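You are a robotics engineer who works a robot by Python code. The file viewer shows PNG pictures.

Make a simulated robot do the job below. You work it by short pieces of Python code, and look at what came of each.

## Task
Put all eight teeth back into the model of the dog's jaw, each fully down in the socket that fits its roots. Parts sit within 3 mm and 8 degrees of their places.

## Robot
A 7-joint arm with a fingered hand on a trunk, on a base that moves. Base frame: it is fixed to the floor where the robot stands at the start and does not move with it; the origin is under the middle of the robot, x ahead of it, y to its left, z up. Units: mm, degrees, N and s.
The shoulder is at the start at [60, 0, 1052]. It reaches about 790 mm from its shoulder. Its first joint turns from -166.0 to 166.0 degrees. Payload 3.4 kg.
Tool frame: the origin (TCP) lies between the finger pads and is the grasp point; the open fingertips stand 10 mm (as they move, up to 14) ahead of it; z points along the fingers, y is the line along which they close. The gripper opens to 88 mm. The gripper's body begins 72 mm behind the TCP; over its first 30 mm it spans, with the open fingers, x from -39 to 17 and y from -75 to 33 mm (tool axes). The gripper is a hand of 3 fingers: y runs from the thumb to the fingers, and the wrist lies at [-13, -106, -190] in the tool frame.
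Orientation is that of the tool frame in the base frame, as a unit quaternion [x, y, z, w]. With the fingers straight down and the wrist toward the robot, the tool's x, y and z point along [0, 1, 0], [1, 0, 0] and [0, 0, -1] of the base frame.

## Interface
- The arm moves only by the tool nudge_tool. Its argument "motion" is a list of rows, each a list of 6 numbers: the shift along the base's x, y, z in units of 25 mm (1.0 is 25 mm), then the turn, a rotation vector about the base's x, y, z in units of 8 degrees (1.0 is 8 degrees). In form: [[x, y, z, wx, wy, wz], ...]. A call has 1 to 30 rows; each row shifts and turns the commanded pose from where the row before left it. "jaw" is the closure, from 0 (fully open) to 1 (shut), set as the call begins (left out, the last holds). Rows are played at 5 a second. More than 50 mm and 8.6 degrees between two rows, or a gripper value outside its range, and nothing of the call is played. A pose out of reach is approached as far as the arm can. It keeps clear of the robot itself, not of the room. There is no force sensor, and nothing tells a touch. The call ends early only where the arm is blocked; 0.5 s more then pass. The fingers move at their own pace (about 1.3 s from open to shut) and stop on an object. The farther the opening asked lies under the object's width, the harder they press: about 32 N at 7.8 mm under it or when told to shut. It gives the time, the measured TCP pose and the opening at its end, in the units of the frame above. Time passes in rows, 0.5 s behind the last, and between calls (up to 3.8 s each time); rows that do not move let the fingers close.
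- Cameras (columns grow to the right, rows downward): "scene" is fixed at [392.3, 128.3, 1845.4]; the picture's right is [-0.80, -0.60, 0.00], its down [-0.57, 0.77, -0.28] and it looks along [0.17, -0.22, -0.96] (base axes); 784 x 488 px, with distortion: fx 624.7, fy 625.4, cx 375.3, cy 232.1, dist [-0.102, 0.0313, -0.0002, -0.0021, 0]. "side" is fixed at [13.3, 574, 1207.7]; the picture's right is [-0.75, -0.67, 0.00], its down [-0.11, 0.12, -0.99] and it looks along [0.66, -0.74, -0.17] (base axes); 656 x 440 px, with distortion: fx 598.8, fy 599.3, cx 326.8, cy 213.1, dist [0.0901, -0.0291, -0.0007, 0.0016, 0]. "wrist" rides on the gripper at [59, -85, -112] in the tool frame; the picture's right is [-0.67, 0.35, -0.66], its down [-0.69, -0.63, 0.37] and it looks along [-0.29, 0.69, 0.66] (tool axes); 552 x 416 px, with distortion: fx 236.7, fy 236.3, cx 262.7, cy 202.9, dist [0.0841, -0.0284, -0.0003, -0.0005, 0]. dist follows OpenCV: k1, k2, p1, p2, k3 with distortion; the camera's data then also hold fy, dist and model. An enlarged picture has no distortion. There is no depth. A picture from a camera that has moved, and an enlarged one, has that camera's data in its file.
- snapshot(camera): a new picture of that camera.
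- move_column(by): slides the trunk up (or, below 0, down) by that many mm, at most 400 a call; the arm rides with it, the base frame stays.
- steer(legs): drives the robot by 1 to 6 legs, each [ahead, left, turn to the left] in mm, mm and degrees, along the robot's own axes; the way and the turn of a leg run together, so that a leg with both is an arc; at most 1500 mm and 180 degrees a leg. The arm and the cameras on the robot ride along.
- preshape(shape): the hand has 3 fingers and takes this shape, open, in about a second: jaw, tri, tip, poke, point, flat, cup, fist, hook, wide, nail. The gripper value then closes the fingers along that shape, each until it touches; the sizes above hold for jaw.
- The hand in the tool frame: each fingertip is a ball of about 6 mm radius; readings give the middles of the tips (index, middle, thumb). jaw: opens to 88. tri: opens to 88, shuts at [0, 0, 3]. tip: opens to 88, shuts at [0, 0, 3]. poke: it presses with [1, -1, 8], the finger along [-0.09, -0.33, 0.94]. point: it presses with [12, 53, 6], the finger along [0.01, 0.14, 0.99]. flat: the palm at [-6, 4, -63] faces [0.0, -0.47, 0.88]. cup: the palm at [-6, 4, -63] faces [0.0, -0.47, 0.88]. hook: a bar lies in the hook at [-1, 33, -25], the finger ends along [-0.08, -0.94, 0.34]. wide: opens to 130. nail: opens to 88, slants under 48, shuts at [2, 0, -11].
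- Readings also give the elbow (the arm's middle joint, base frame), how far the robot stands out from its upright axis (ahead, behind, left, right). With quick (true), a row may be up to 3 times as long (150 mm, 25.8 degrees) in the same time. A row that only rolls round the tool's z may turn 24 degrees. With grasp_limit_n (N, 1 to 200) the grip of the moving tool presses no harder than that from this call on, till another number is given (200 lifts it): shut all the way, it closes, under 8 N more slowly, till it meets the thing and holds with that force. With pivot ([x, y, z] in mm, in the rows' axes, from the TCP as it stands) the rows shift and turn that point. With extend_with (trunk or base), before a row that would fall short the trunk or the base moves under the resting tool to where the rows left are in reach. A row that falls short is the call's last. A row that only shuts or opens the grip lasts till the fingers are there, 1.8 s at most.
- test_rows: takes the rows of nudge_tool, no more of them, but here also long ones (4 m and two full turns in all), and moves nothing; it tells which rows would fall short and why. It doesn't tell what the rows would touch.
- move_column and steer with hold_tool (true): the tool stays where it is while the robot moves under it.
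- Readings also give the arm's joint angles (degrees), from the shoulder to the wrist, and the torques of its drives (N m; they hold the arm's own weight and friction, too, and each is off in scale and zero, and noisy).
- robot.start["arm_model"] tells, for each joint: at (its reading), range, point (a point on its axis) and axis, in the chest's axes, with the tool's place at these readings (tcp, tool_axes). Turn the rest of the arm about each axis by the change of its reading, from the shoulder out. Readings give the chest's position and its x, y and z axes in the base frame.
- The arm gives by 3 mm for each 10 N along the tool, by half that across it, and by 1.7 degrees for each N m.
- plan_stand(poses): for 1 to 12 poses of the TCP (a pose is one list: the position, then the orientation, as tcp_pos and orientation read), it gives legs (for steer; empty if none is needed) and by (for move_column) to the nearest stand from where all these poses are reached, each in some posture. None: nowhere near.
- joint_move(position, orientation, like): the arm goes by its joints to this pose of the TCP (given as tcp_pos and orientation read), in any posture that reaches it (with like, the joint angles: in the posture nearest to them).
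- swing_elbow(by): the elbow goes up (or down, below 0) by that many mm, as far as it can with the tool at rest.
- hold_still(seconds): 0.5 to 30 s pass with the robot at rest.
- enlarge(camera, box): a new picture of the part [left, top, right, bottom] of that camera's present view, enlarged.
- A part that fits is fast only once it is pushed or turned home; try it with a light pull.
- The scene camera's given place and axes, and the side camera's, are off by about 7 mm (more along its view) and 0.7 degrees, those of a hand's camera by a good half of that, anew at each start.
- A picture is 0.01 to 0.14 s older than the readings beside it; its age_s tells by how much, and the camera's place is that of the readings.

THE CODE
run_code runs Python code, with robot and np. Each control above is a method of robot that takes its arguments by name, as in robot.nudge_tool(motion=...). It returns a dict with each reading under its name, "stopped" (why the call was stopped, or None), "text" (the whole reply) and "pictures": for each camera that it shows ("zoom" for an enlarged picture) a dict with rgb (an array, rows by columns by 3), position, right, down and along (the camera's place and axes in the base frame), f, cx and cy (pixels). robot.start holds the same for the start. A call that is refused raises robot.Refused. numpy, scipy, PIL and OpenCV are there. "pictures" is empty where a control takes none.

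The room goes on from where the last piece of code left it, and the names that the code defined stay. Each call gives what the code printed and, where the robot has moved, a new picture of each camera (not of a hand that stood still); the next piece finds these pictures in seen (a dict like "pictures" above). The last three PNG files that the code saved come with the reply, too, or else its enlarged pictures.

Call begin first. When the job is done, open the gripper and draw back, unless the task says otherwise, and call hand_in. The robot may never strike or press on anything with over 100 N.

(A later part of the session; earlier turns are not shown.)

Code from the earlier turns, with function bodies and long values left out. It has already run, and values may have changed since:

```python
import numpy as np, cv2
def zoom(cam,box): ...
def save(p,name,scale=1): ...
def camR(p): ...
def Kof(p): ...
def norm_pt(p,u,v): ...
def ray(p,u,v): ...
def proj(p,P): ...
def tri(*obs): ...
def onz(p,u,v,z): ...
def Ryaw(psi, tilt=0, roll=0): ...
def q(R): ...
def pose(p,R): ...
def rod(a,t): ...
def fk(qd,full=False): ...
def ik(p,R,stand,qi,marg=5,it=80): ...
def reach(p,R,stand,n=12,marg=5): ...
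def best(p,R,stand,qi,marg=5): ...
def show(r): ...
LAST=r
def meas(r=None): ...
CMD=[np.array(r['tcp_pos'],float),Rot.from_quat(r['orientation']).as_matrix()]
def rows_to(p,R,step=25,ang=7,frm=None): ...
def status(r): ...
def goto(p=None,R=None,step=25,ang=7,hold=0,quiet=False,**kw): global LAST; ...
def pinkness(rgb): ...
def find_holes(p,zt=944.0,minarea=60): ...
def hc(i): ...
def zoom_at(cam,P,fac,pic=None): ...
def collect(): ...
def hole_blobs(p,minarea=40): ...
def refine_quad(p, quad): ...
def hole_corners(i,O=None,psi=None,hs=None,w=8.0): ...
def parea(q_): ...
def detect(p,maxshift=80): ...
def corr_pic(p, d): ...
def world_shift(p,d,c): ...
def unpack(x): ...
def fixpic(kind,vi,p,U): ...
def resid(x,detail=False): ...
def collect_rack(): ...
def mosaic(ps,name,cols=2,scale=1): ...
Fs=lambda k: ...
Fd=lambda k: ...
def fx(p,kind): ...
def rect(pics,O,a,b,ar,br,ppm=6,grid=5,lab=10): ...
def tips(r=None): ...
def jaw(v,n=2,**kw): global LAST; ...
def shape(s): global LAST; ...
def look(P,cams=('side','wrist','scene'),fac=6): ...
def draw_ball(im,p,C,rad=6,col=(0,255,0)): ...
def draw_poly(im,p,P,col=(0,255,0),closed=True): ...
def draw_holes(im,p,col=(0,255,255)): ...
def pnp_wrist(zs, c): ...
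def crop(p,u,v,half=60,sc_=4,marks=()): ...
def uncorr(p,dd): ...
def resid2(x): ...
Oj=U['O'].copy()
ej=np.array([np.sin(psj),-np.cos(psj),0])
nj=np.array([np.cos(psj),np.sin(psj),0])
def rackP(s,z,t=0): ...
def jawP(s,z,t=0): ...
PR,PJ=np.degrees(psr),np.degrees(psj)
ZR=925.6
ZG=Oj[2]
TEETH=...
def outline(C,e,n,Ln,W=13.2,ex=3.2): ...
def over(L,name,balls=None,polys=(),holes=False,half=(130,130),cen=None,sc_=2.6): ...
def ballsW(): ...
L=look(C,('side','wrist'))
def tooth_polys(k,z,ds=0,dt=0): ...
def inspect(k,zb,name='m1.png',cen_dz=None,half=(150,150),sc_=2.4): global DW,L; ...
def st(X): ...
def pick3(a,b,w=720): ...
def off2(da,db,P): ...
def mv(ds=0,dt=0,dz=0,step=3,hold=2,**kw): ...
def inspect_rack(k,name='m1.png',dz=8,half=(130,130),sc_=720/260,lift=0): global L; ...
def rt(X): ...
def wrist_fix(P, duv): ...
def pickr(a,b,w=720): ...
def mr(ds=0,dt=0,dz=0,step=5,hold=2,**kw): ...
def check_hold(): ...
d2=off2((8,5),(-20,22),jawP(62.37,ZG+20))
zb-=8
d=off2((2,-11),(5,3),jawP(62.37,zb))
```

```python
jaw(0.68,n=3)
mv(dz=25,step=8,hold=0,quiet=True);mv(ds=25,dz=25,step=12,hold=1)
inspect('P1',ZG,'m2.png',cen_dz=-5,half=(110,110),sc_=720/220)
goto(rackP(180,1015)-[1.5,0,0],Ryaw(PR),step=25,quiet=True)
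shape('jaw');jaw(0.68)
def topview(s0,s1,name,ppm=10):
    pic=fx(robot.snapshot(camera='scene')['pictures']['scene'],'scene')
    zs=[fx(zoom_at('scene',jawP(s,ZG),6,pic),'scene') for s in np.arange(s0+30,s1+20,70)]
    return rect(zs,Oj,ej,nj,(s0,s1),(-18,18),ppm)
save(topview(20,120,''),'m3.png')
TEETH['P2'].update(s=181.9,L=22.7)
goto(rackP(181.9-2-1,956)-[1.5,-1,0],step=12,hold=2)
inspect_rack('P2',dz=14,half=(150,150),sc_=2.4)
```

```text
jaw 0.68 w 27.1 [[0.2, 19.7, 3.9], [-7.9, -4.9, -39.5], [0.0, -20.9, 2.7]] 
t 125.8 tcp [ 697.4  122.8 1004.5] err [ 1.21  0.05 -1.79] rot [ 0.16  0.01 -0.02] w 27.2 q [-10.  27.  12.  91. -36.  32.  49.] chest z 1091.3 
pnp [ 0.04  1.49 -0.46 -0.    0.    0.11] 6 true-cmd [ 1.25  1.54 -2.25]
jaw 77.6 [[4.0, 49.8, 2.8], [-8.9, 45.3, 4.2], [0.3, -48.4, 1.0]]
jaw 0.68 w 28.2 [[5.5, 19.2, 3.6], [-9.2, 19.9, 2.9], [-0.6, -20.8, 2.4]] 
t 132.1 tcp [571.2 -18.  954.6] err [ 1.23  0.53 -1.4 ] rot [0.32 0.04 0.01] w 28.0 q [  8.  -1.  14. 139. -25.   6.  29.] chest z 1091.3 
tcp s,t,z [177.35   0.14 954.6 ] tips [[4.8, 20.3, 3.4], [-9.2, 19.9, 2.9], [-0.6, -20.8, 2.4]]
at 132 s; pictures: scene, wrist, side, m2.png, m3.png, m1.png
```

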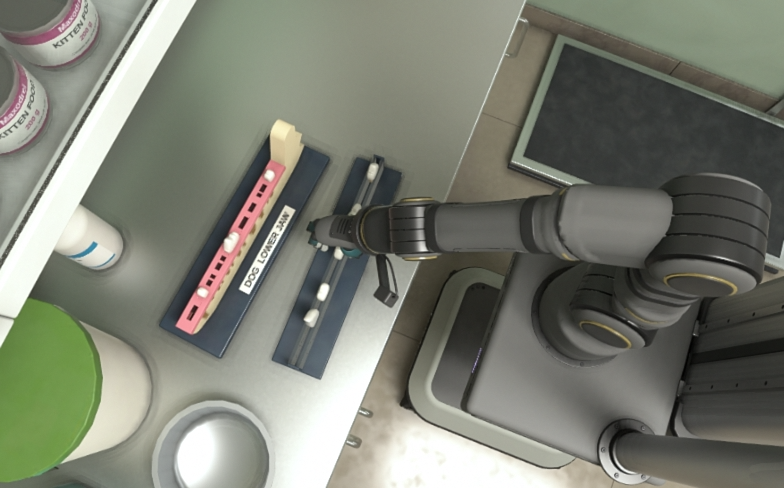

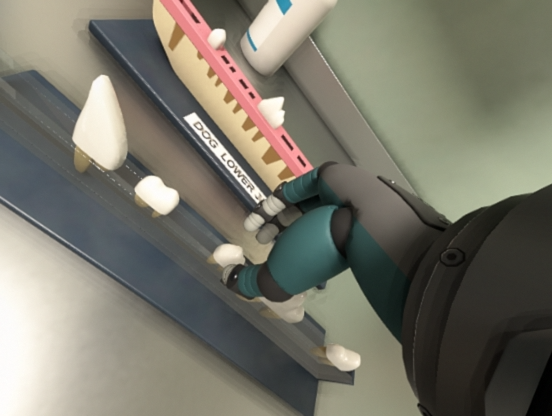

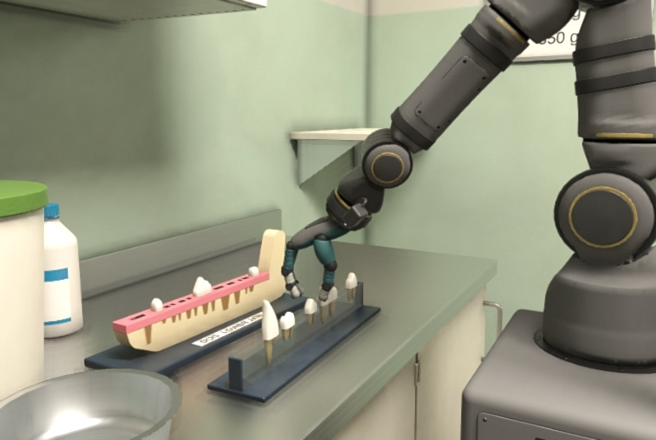

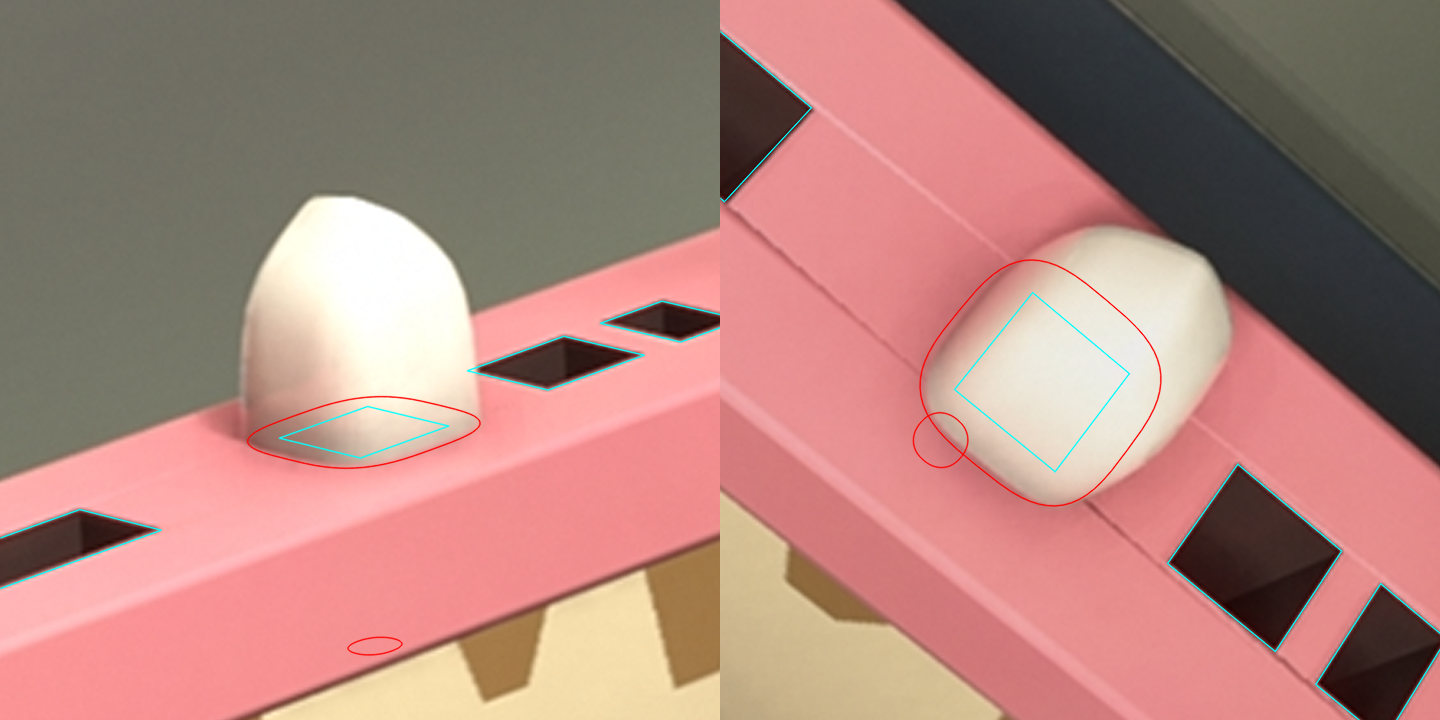

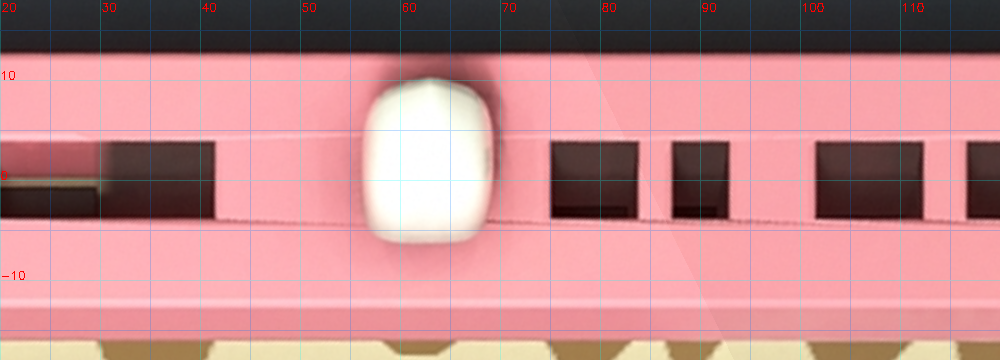

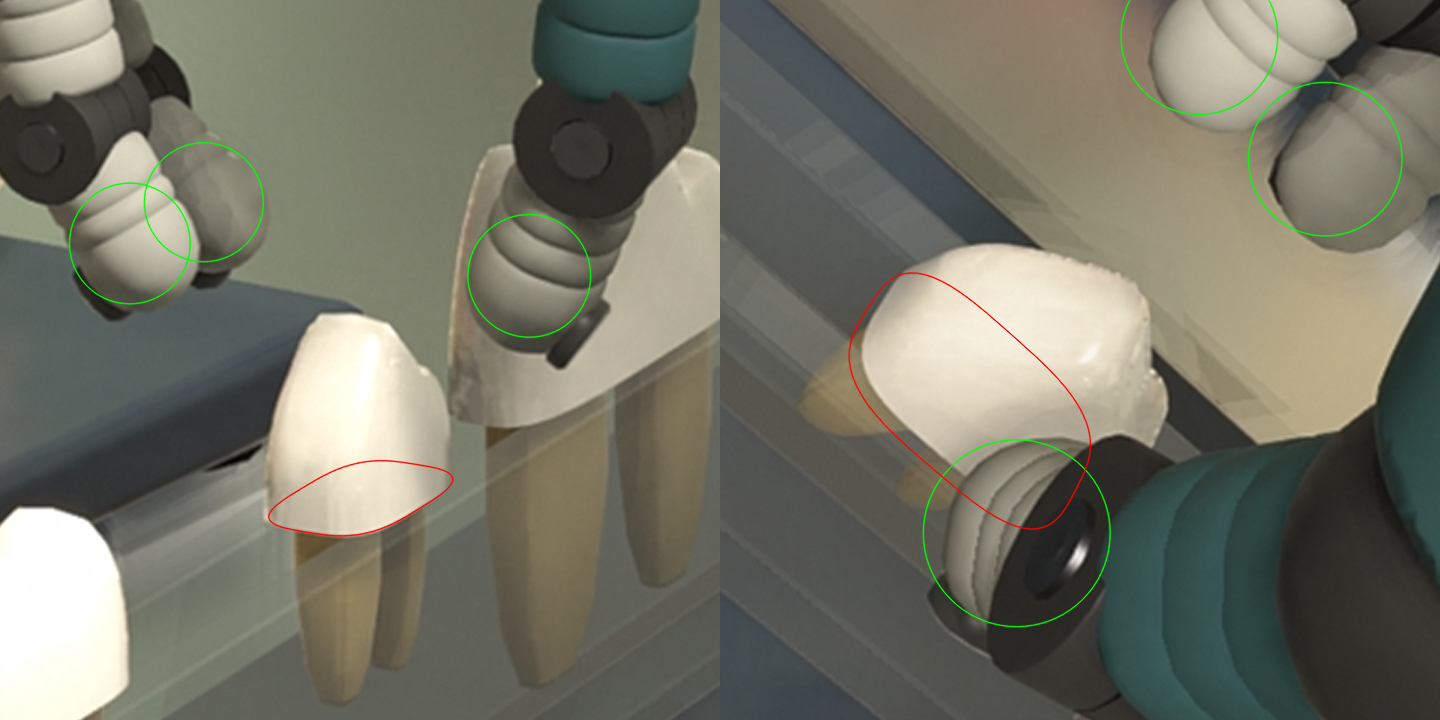

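```python
wrist_fix(rackP(181.9,ZR),np.array([12,-5]))
a=pickr((530,290),(1030,545));b=pickr((138,252),(1228,56));c=pickr((209,212),(1349,175));print(a,b,c)
ms=(b[0]+c[0])/2*0.7+a[0]*0.3;mt=(a[1]+(b[1]+c[1])/2)/2;mz=(a[2]+(b[2]+c[2])/2)/2;print(ms,mt,mz)
mr(181.9-0.3-ms,-mt*0.7,ZR+8.2-mz)
jaw(0.76)
jaw(1.0,n=6,grasp_limit_n=9)
inspect_rack('P2',dz=3,half=(150,150),sc_=2.4)
```

```text
wrist shift s,t -0.6693621437143594 -1.011107066804376
rack s,t,z [179.44 -20.3  950.16] res 0.28
rack s,t,z [175.57  21.38 949.45] res 0.15
rack s,t,z [189.49  21.17 949.7 ] res 0.09
[179.44 -20.3  950.16] [175.57  21.38 949.45] [189.49  21.17 949.7 ]
181.60462865045406 0.48797937688662607 949.8669303284812
t 133.5 tcp [571.2 -19.9 938.6] err [ 1.56 -1.28 -1.33] rot [0.21 0.27 0.17] w 28.0 q [  5.   2.  11. 140. -59.   3.  62.] chest z 1091.3 
jaw 0.76 w 19.6 [[4.5, 16.2, 3.3], [-8.8, 16.1, 3.5], [-0.1, -15.8, 1.6]] 
jaw 1.0 w 8.0 [[4.6, 8.9, 3.9], [-9.9, 9.1, 4.1], [0.5, -11.0, 1.5]] 
tcp s,t,z [179.39   0.   938.9 ] tips [[4.6, 8.9, 3.9], [-9.9, 9.1, 4.1], [0.5, -11.0, 1.5]]
at 137 s; pictures: scene, wrist, side, m1.png
```

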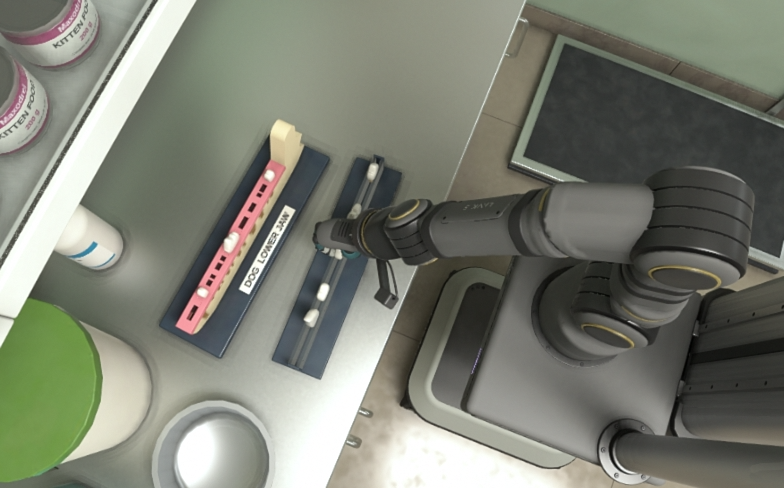

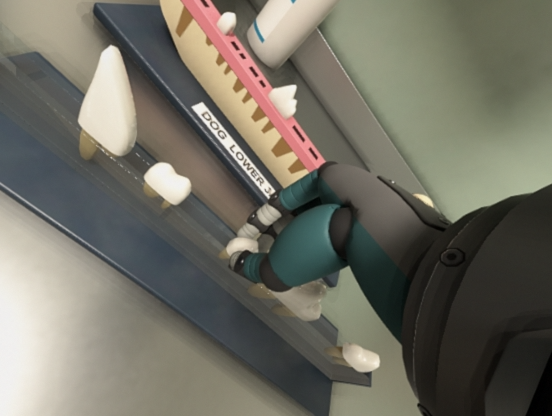

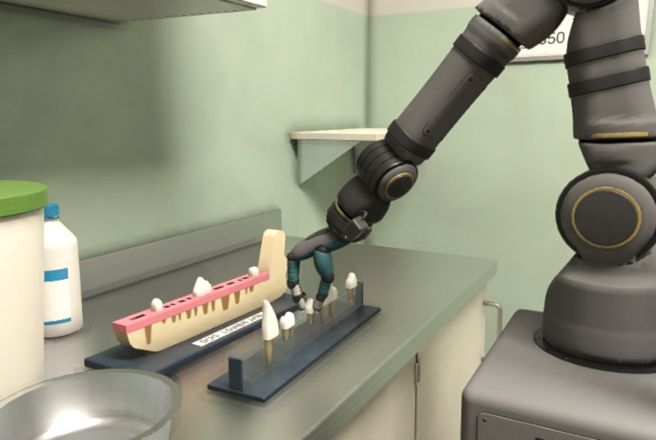

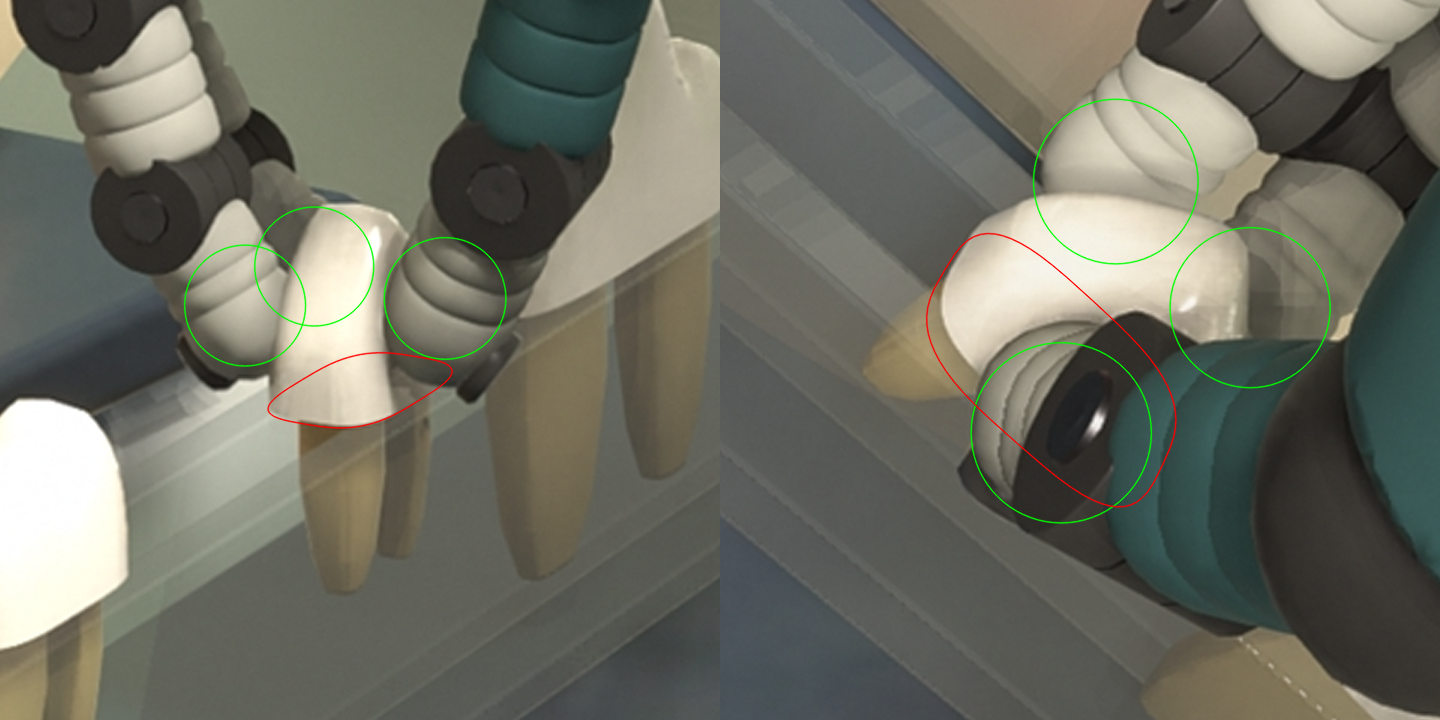

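```python
mr(dz=24,hold=0,quiet=True);mr(dz=50,step=12,hold=0);check_hold()
goto(jawP(84.0-2.3,CMD[0][2])-[1.5,0,0],Ryaw(PJ),step=18,quiet=True)
goto(jawP(84.0-2.3,ZG+19+5+14.3)-[1.5,0,0],step=8,hold=2)
inspect('P2',ZG+24,half=(140,140),sc_=720/280)
```

```text
t 140.5 tcp [ 571.3  -18.7 1012.7] err [ 1.66 -0.08 -1.23] rot [ 0.25 -0.05  0.01] w 8.0 q [ -4. -10.   2. 136.  -8.  18.  11.] chest z 1091.3 
t 145.0 tcp [695.3 129.2 980.3] err [ 1.27  0.51 -1.78] rot [ 0.09 -0.07 -0.11] w 7.5 q [-15.  30.   6.  92. -37.  29.  52.] chest z 1091.3 
pnp [ 1.43  1.04 -0.28  0.04 -0.01  0.11] 4 true-cmd [ 2.7   1.55 -2.06]
at 145 s; pictures: scene, wrist, side, m1.png
```

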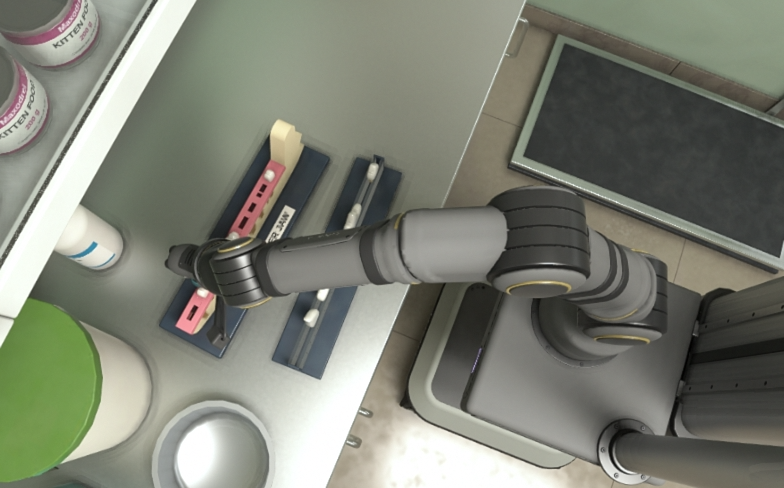

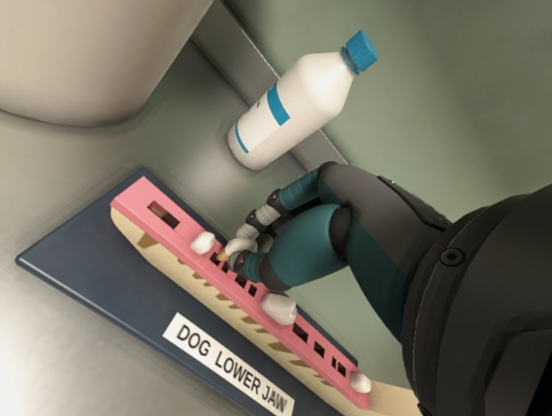

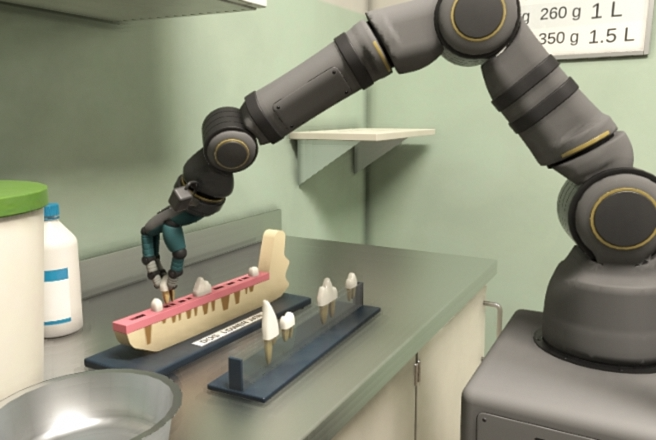

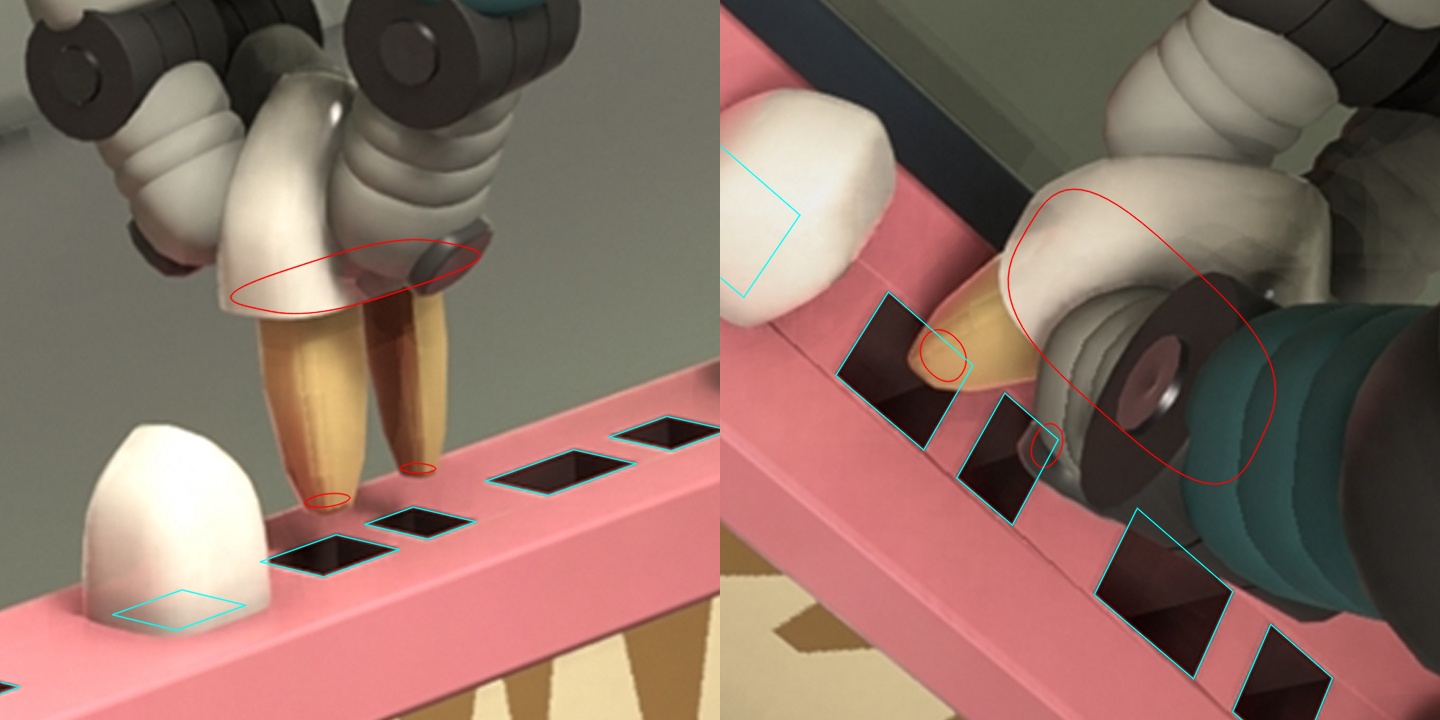

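```python
d=off2((2,6),(-11,6),jawP(79.5,ZG+5));d2=off2((-9,4),(-9,-4),jawP(76,ZG+24))
zb=ZG+24+(d[2]+d2[2])/2;d=(d+d2)/2
mv(-d[0],-d[1],0,hold=1,quiet=True);mv(dz=-10,step=2.5);zb-=10
inspect('P2',zb,half=(140,140),sc_=720/280)
```

```text
offset s,t,z [-0.4  -0.72 -0.31] res 0.05
offset s,t,z [-0.74  0.05 -0.2 ] res 0.19
t 147.2 tcp [695.7 128.5 970.6] err [ 1.24  0.31 -1.48] rot [ 0.09 -0.07 -0.11] w 7.5 q [-16.  30.   5.  92. -38.  28.  53.] chest z 1091.3 
pnp [ 1.46  1.58 -0.75  0.05 -0.    0.12] 2 true-cmd [ 2.7   1.89 -2.22]
at 147 s; pictures: scene, wrist, side, m1.png
```

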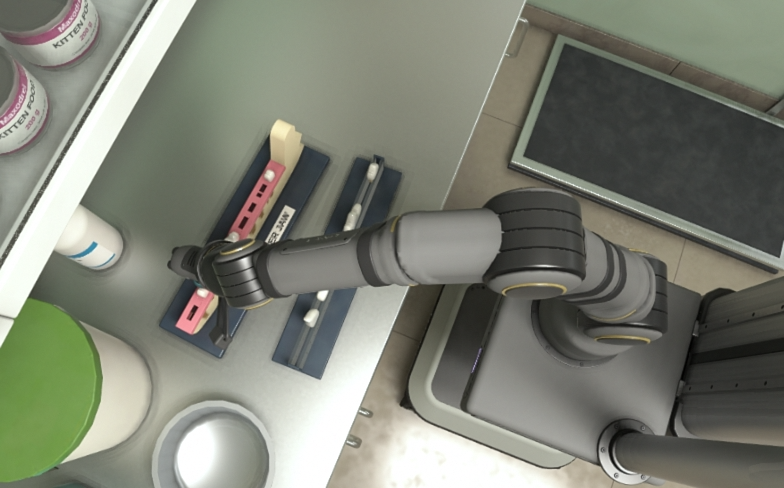

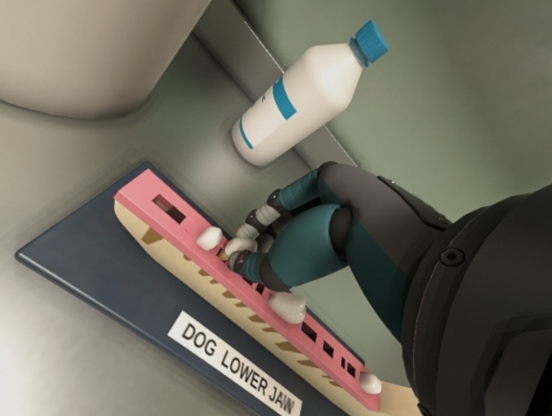

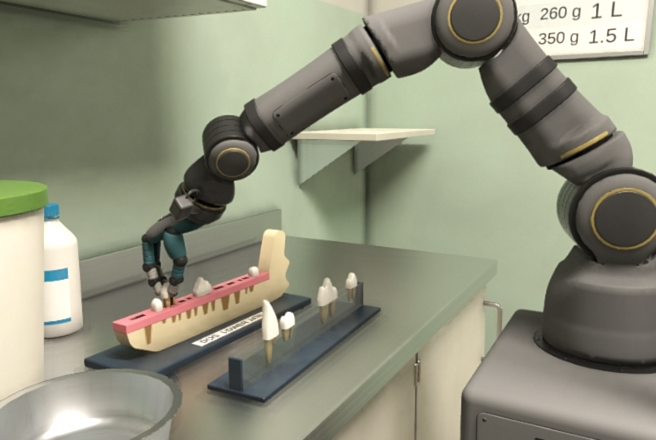

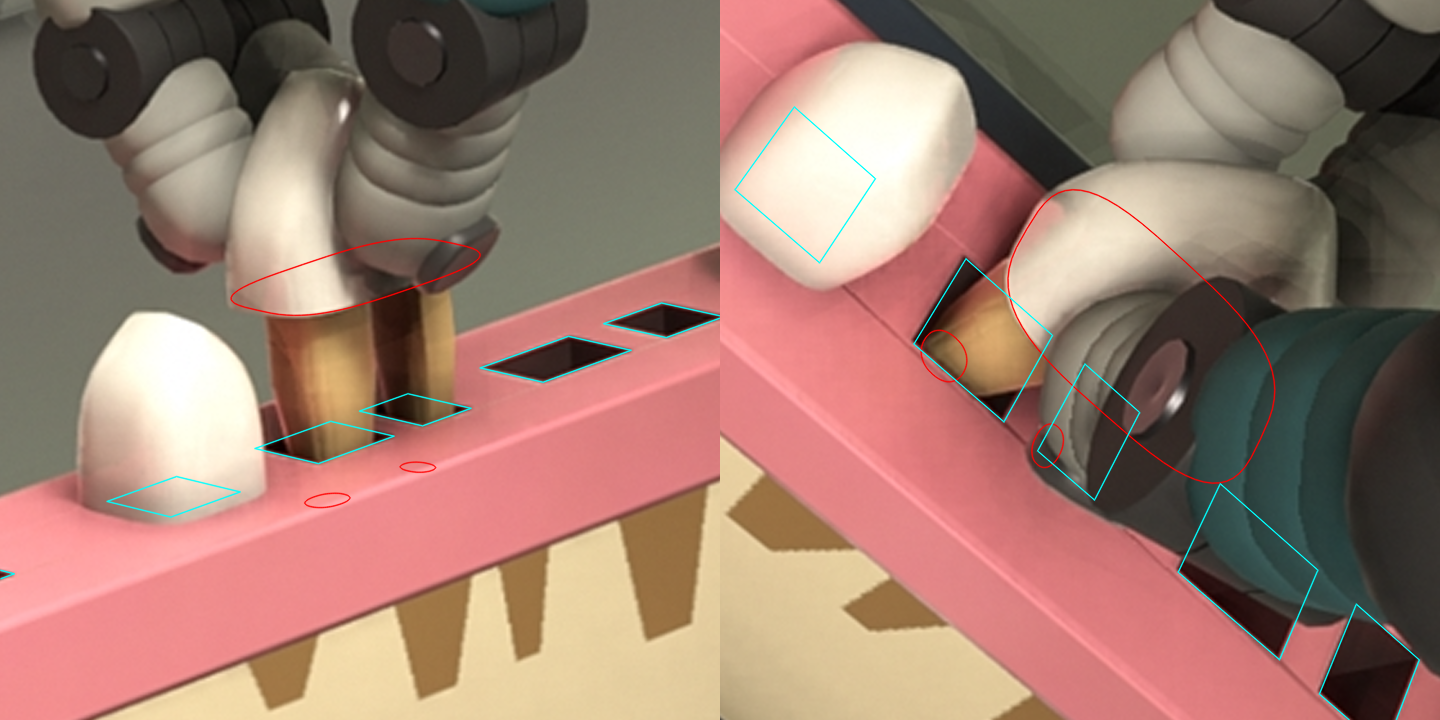

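```python
mv(0,0.3,-1,hold=0,quiet=True);mv(dz=-(zb-ZG)+0.2,step=2)
inspect('P2',ZG,cen_dz=-3,half=(140,140),sc_=720/280)
```

```text
t 149.7 tcp [696.4 129.4 957.4] err [ 1.65  1.16 -0.13] rot [ 0.09 -0.07  0.05] w 7.5 q [-17.  32.   4.  93. -39.  26.  55.] chest z 1091.4 
pnp [0. 0. 0. 0. 0. 0.] 0 true-cmd [ 1.65  1.16 -0.13]
at 150 s; pictures: scene, wrist, side, m1.png
```

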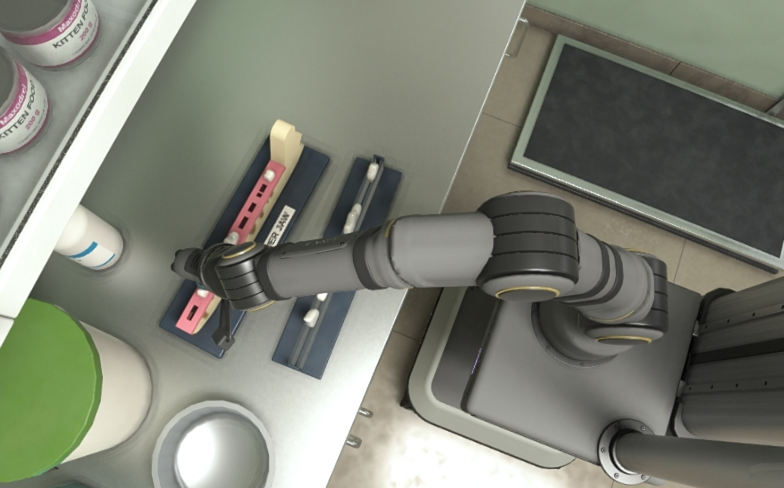

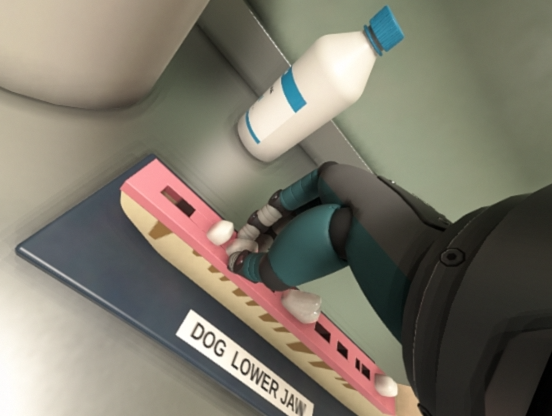

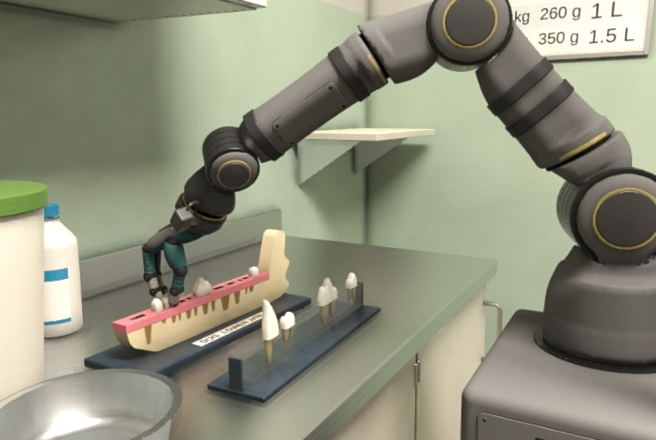

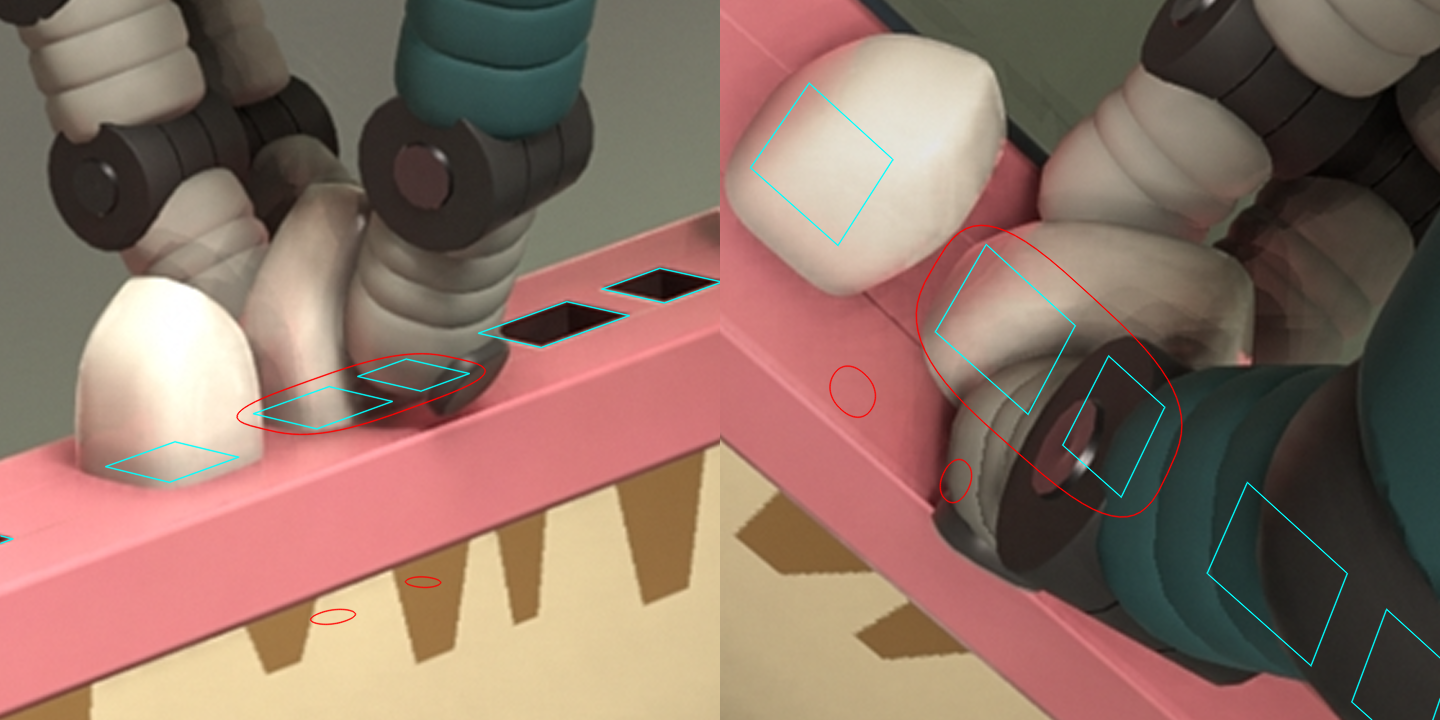

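```python
jaw(0.68,n=3)
mv(dz=30,step=8,hold=0,quiet=True);mv(ds=25,dz=25,step=12,hold=1)
inspect('P2',ZG,'m2.png',cen_dz=-5,half=(120,120),sc_=3)
goto(rackP(116.4,1030)-[1.5,0,0],Ryaw(PR),step=25)
def spin_rows(deg,n=26): return [[0,0,0,0,0,deg/n/8.]]*n
for dg in (180,-180):
    print(dg,robot.test_rows(motion=spin_rows(dg,24)+[[0,0,-0.9,0,0,0]]*4)['text'])
print(LAST['text'])
```

```text
jaw 0.68 w 27.6 [[4.0, 18.7, 1.9], [-9.3, 19.4, 3.1], [-0.3, -20.2, 3.3]] 
t 154.1 tcp [ 700.4  103.4 1011.6] err [ 1.27 -0.22 -0.93] rot [ 0.09 -0.07 -0.11] w 27.6 q [-10.  25.   8.  93. -32.  31.  44.] chest z 1091.3 
pnp [ 1.12  1.36  0.03  0.03 -0.01  0.01] 7 true-cmd [ 2.39  1.13 -0.9 ]
t 155.9 tcp [ 554.2   41.1 1027.4] err [ 0.69  0.34 -2.6 ] rot [-0.07 -0.09  0.1 ] w 27.6 q [-10.  -9.   9. 131. -23.  24.  36.] chest z 1091.3 
180 every row is in reach
fingertips at the last pose, as now bent (base frame): [[538.0, 31.0, 936.0], [533.0, 44.0, 936.0], [574.0, 46.0, 936.0]]
-180 every row is in reach
fingertips at the last pose, as now bent (base frame): [[538.0, 31.0, 936.0], [533.0, 44.0, 936.0], [574.0, 46.0, 936.0]]
clock: 155.9
tcp_pos: [554.2, 41.1, 1027.4]
orientation: [0.606, 0.795, 0.0, 0.001]
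grip_width: 27.6
shape: jaw
fingertips: [[4.0, 18.7, 1.9], [-9.3, 19.4, 3.1], [-0.3, -20.2, 3.3]]
joint angles: [-9.7, -9.3, 9.0, 131.4, -23.1, 24.0, 36.0]
joint torques: [-0.18, -4.99, -0.91, -5.14, 0.02, -0.28, 0.02]
elbow: [219.5, -148.5, 1353.9]
joints allow a turn about the tool's z of: [180.0, 0.0]
trunk travel left (down, up): [-565.0, 25.0]
robot x, y, heading: [168.6, -160.8, 13.7]
stands out: [475.0, 272.0, 281.0, 273.0]
chest position: [169.0, -165.1, 1091.3]
chest axes: [[0.9697, 0.2441, 0.0005], [-0.2441, 0.9697, -0.0007], [-0.0006, 0.0005, 1.0]]
at 156 s; pictures: scene, wrist, side, m2.png
```

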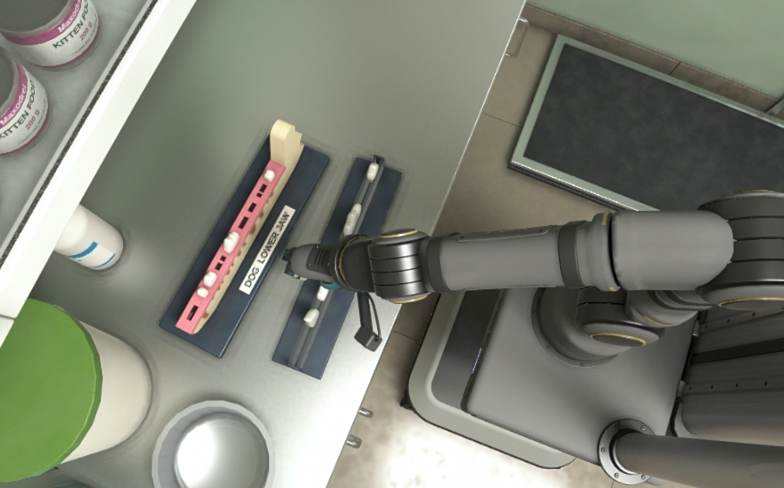

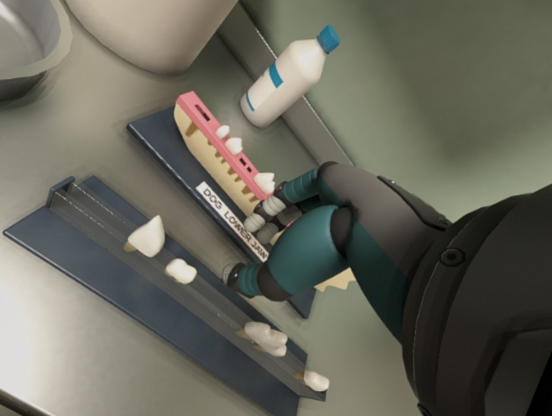

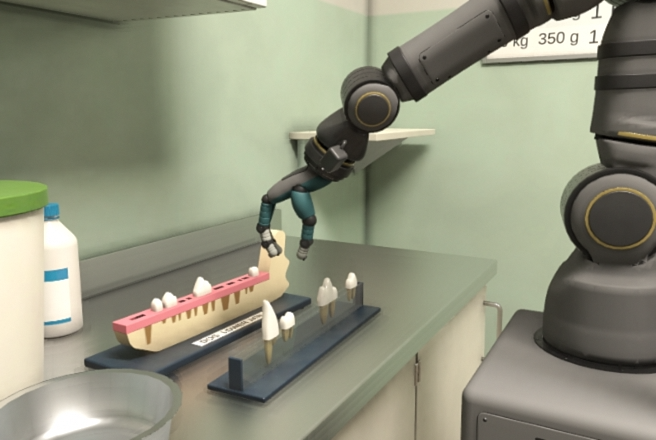

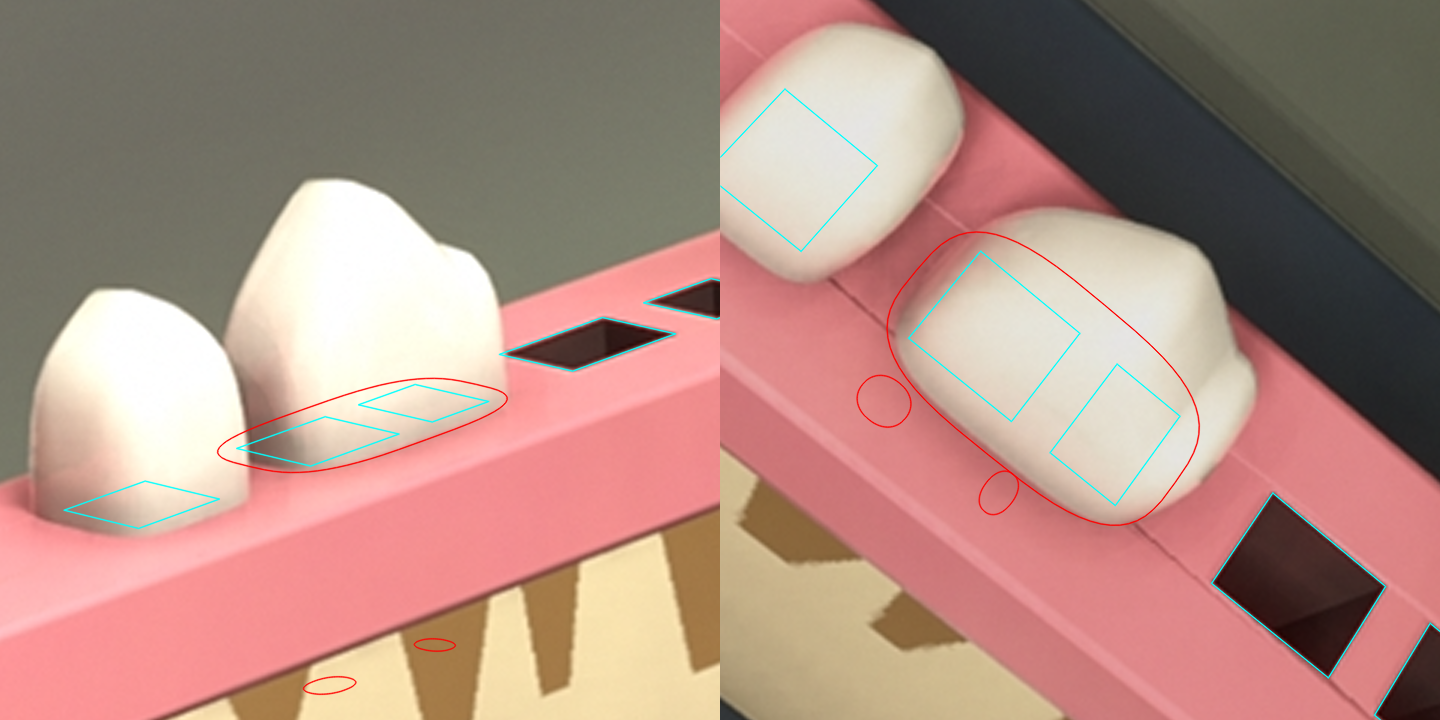

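```python
for a in (60,120,180):
    goto(None,Ryaw(PR+a),ang=6);print(LAST['elbow'])
print(LAST['text'])
```

```text
t 158.5 tcp [ 555.9   40.5 1027.3] err [ 2.39 -0.26 -2.7 ] rot [0.13 0.1  0.03] w 27.6 q [-31.   2. -30. 120.  46.  48. -89.] chest z 1091.3 
[267.1, -134.0, 1350.4]
t 160.8 tcp [ 556.4   40.1 1027.3] err [ 2.89 -0.66 -2.7 ] rot [-0.02 -0.26 -0.24] w 27.6 q [ -22.   25.  -24.   92.   40.   89. -132.] chest z 1091.3 
[347.9, -80.5, 1314.7]
t 163.4 tcp [ 555.7   40.7 1027.4] err [ 2.19 -0.06 -2.6 ] rot [ 0.18 -0.14  0.26] w 27.6 q [ -18.   36.   -5.   73.   10.  108. -169.] chest z 1090.7 
[382.4, -59.0, 1286.9]
clock: 163.4
tcp_pos: [555.7, 40.7, 1027.4]
orientation: [0.796, -0.605, 0.0, -0.002]
grip_width: 27.6
shape: jaw
fingertips: [[4.0, 18.7, 1.9], [-9.3, 19.4, 3.1], [-0.3, -20.2, 3.3]]
joint angles: [-17.5, 35.5, -4.8, 72.8, 10.1, 108.0, -168.7]
joint torques: [0.43, -10.8, -0.73, -4.51, 0.07, 0.51, 0.04]
elbow: [382.4, -59.0, 1286.9]
joints allow a turn about the tool's z of: [150.0, -30.0]
trunk travel left (down, up): [-565.0, 25.0]
robot x, y, heading: [168.6, -160.8, 13.7]
stands out: [584.0, 272.0, 281.0, 273.0]
chest position: [169.4, -164.8, 1090.7]
chest axes: [[0.9697, 0.2441, 0.0001], [-0.2441, 0.9697, -0.0008], [-0.0003, 0.0007, 1.0]]
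at 163 s; pictures: scene, wrist, side
```

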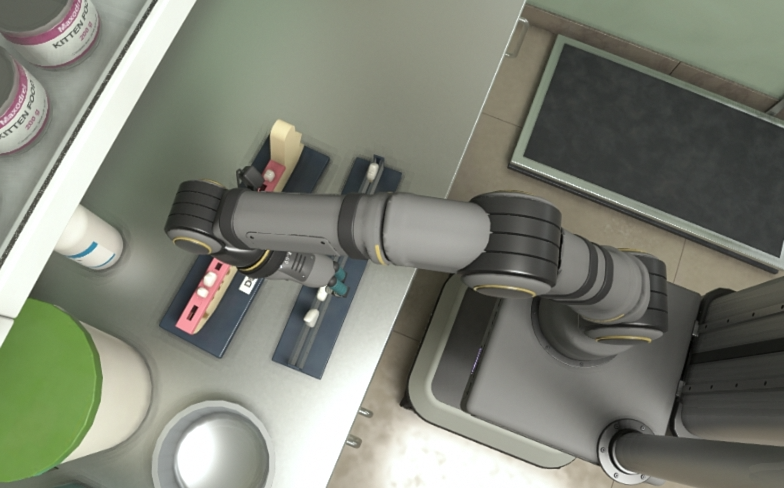

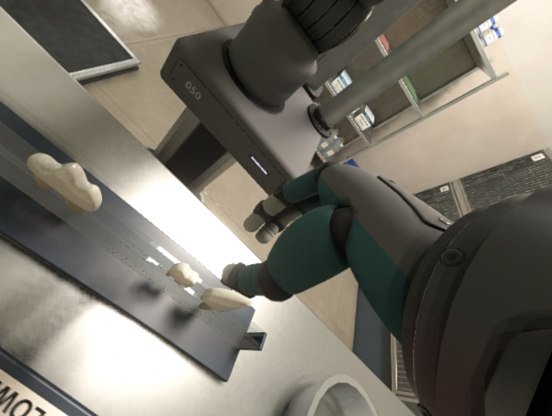

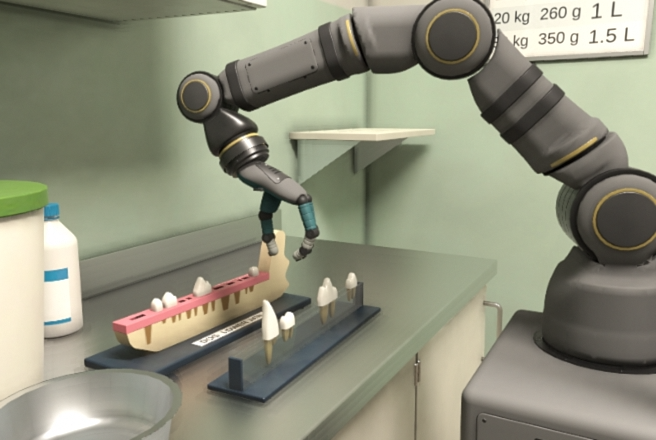

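```python
TEETH['M2'].update(s=116.3,L=26.2)
goto(rackP(116.3+2,957)-[2,-0.3,0],step=12,hold=2)
inspect_rack('M2',dz=14,half=(150,150),sc_=2.4)
```

```text
t 165.3 tcp [554.8  39.3 956.4] err [ 1.29  0.07 -0.6 ] rot [ 0.18 -0.14  0.1 ] w 27.6 q [ -17.   40.   -4.   79.   10.   97. -170.] chest z 1090.7 
tcp s,t,z [117.76  -0.59 956.4 ] tips [[4.0, 18.7, 1.9], [-9.3, 19.4, 3.1], [-0.3, -20.2, 3.3]]
at 165 s; pictures: scene, wrist, side, m1.png
```

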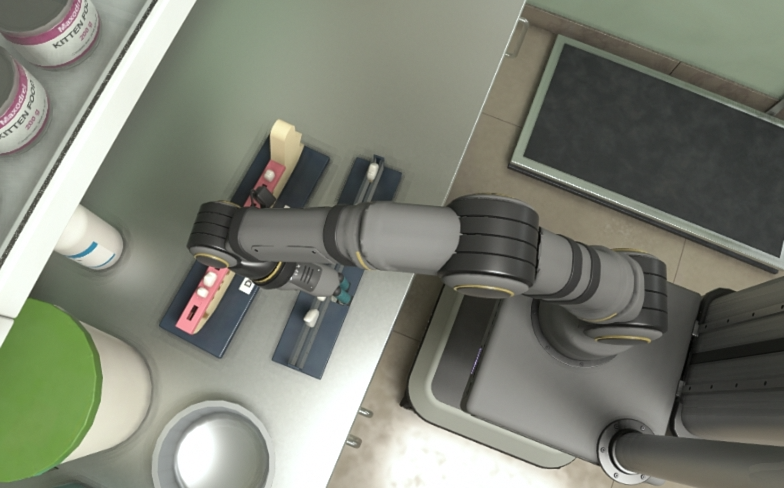

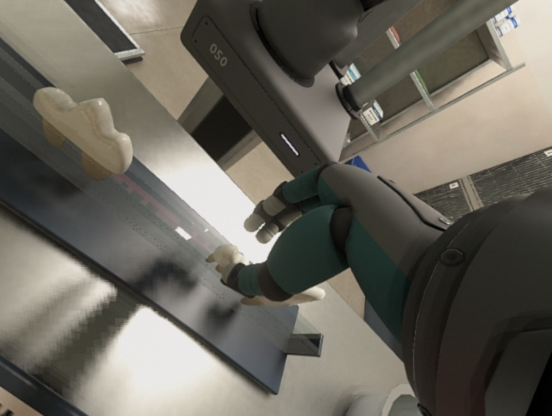

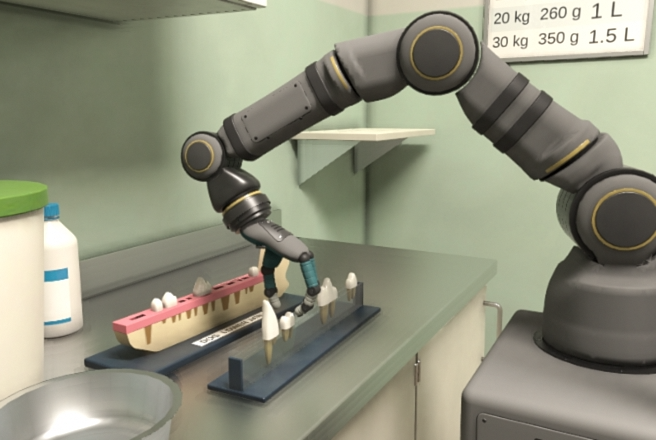

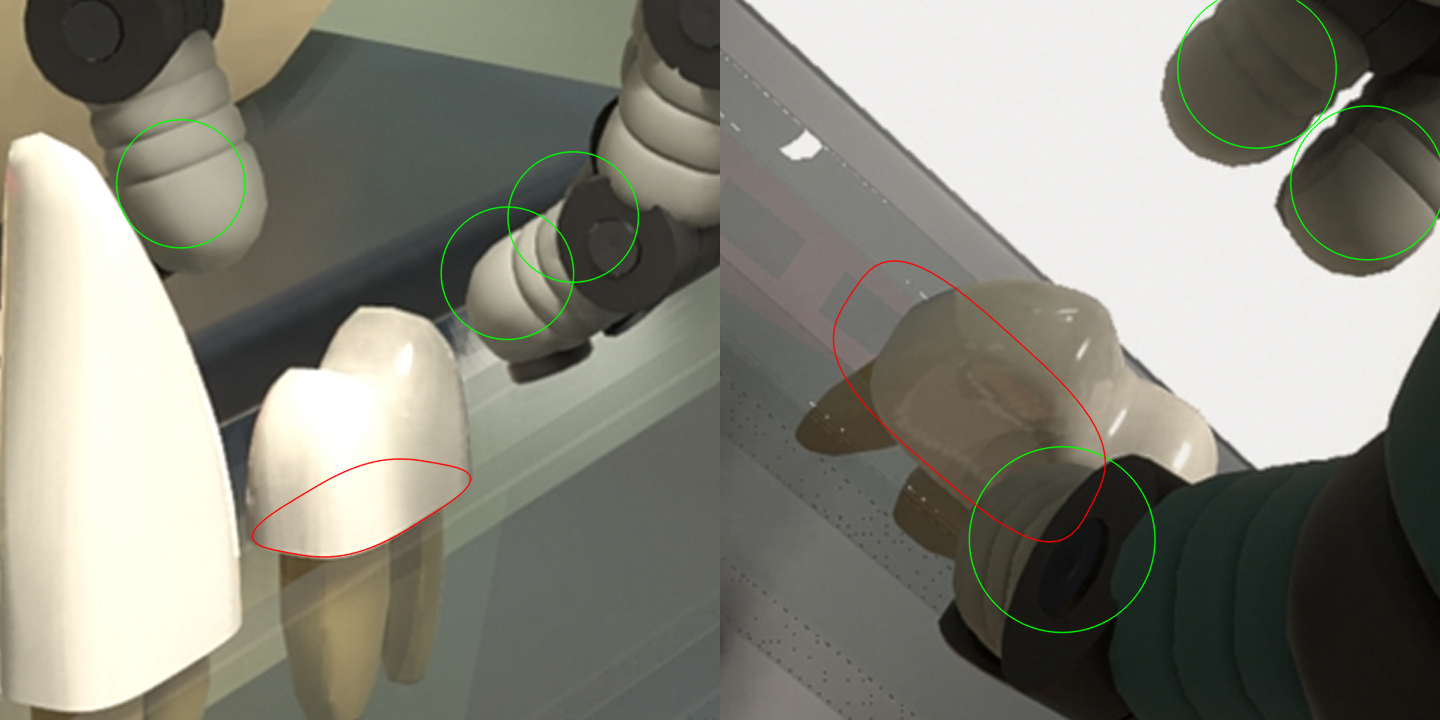

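```python
wrist_fix(rackP(116.3,ZR),np.array([38,40]))
a=pickr((200,208),(1043,566));c=pickr((530,300),(1354,200));print(a,c)
X=onz(L['wrist2'],1240-720,88,c[2]+0.5);print('index',rt(X))
```

```text
wrist shift s,t 4.447488038935417 -0.43282914996420185
rack s,t,z [120.59  19.58 949.86] res 0.05
rack s,t,z [111.45 -20.84 950.03] res 0.19
[120.59  19.58 949.86] [111.45 -20.84 950.03]
index [124.89 -20.61 950.53]
at 165 s; pictures: none, as the robot has not moved
```

```python
mr(-2.5,0.4,-4,hold=0,quiet=True);mr(dz=-11.8)
jaw(0.76)
jaw(1.0,n=6,grasp_limit_n=10)
inspect_rack('M2',dz=3,half=(150,150),sc_=2.4)
```

```text
t 167.0 tcp [556.   41.4 940.3] err [ 2.76 -0.35 -0.9 ] rot [ 0.18 -0.14  0.1 ] w 27.6 q [ -17.   42.   -3.   78.   10.   95. -170.] chest z 1090.7 
jaw 0.76 w 20.5 [[4.8, 17.2, 4.2], [-9.2, 16.9, 2.7], [-0.2, -16.7, 2.7]] 
jaw 1.0 w 6.6 [[4.0, 8.8, 4.2], [-8.7, 9.0, 3.5], [-0.6, -9.9, 1.3]] 
tcp s,t,z [116.26   0.75 940.4 ] tips [[4.0, 8.8, 4.2], [-8.7, 9.0, 3.5], [-0.6, -9.9, 1.3]]
at 170 s; pictures: scene, wrist, side, m1.png
```

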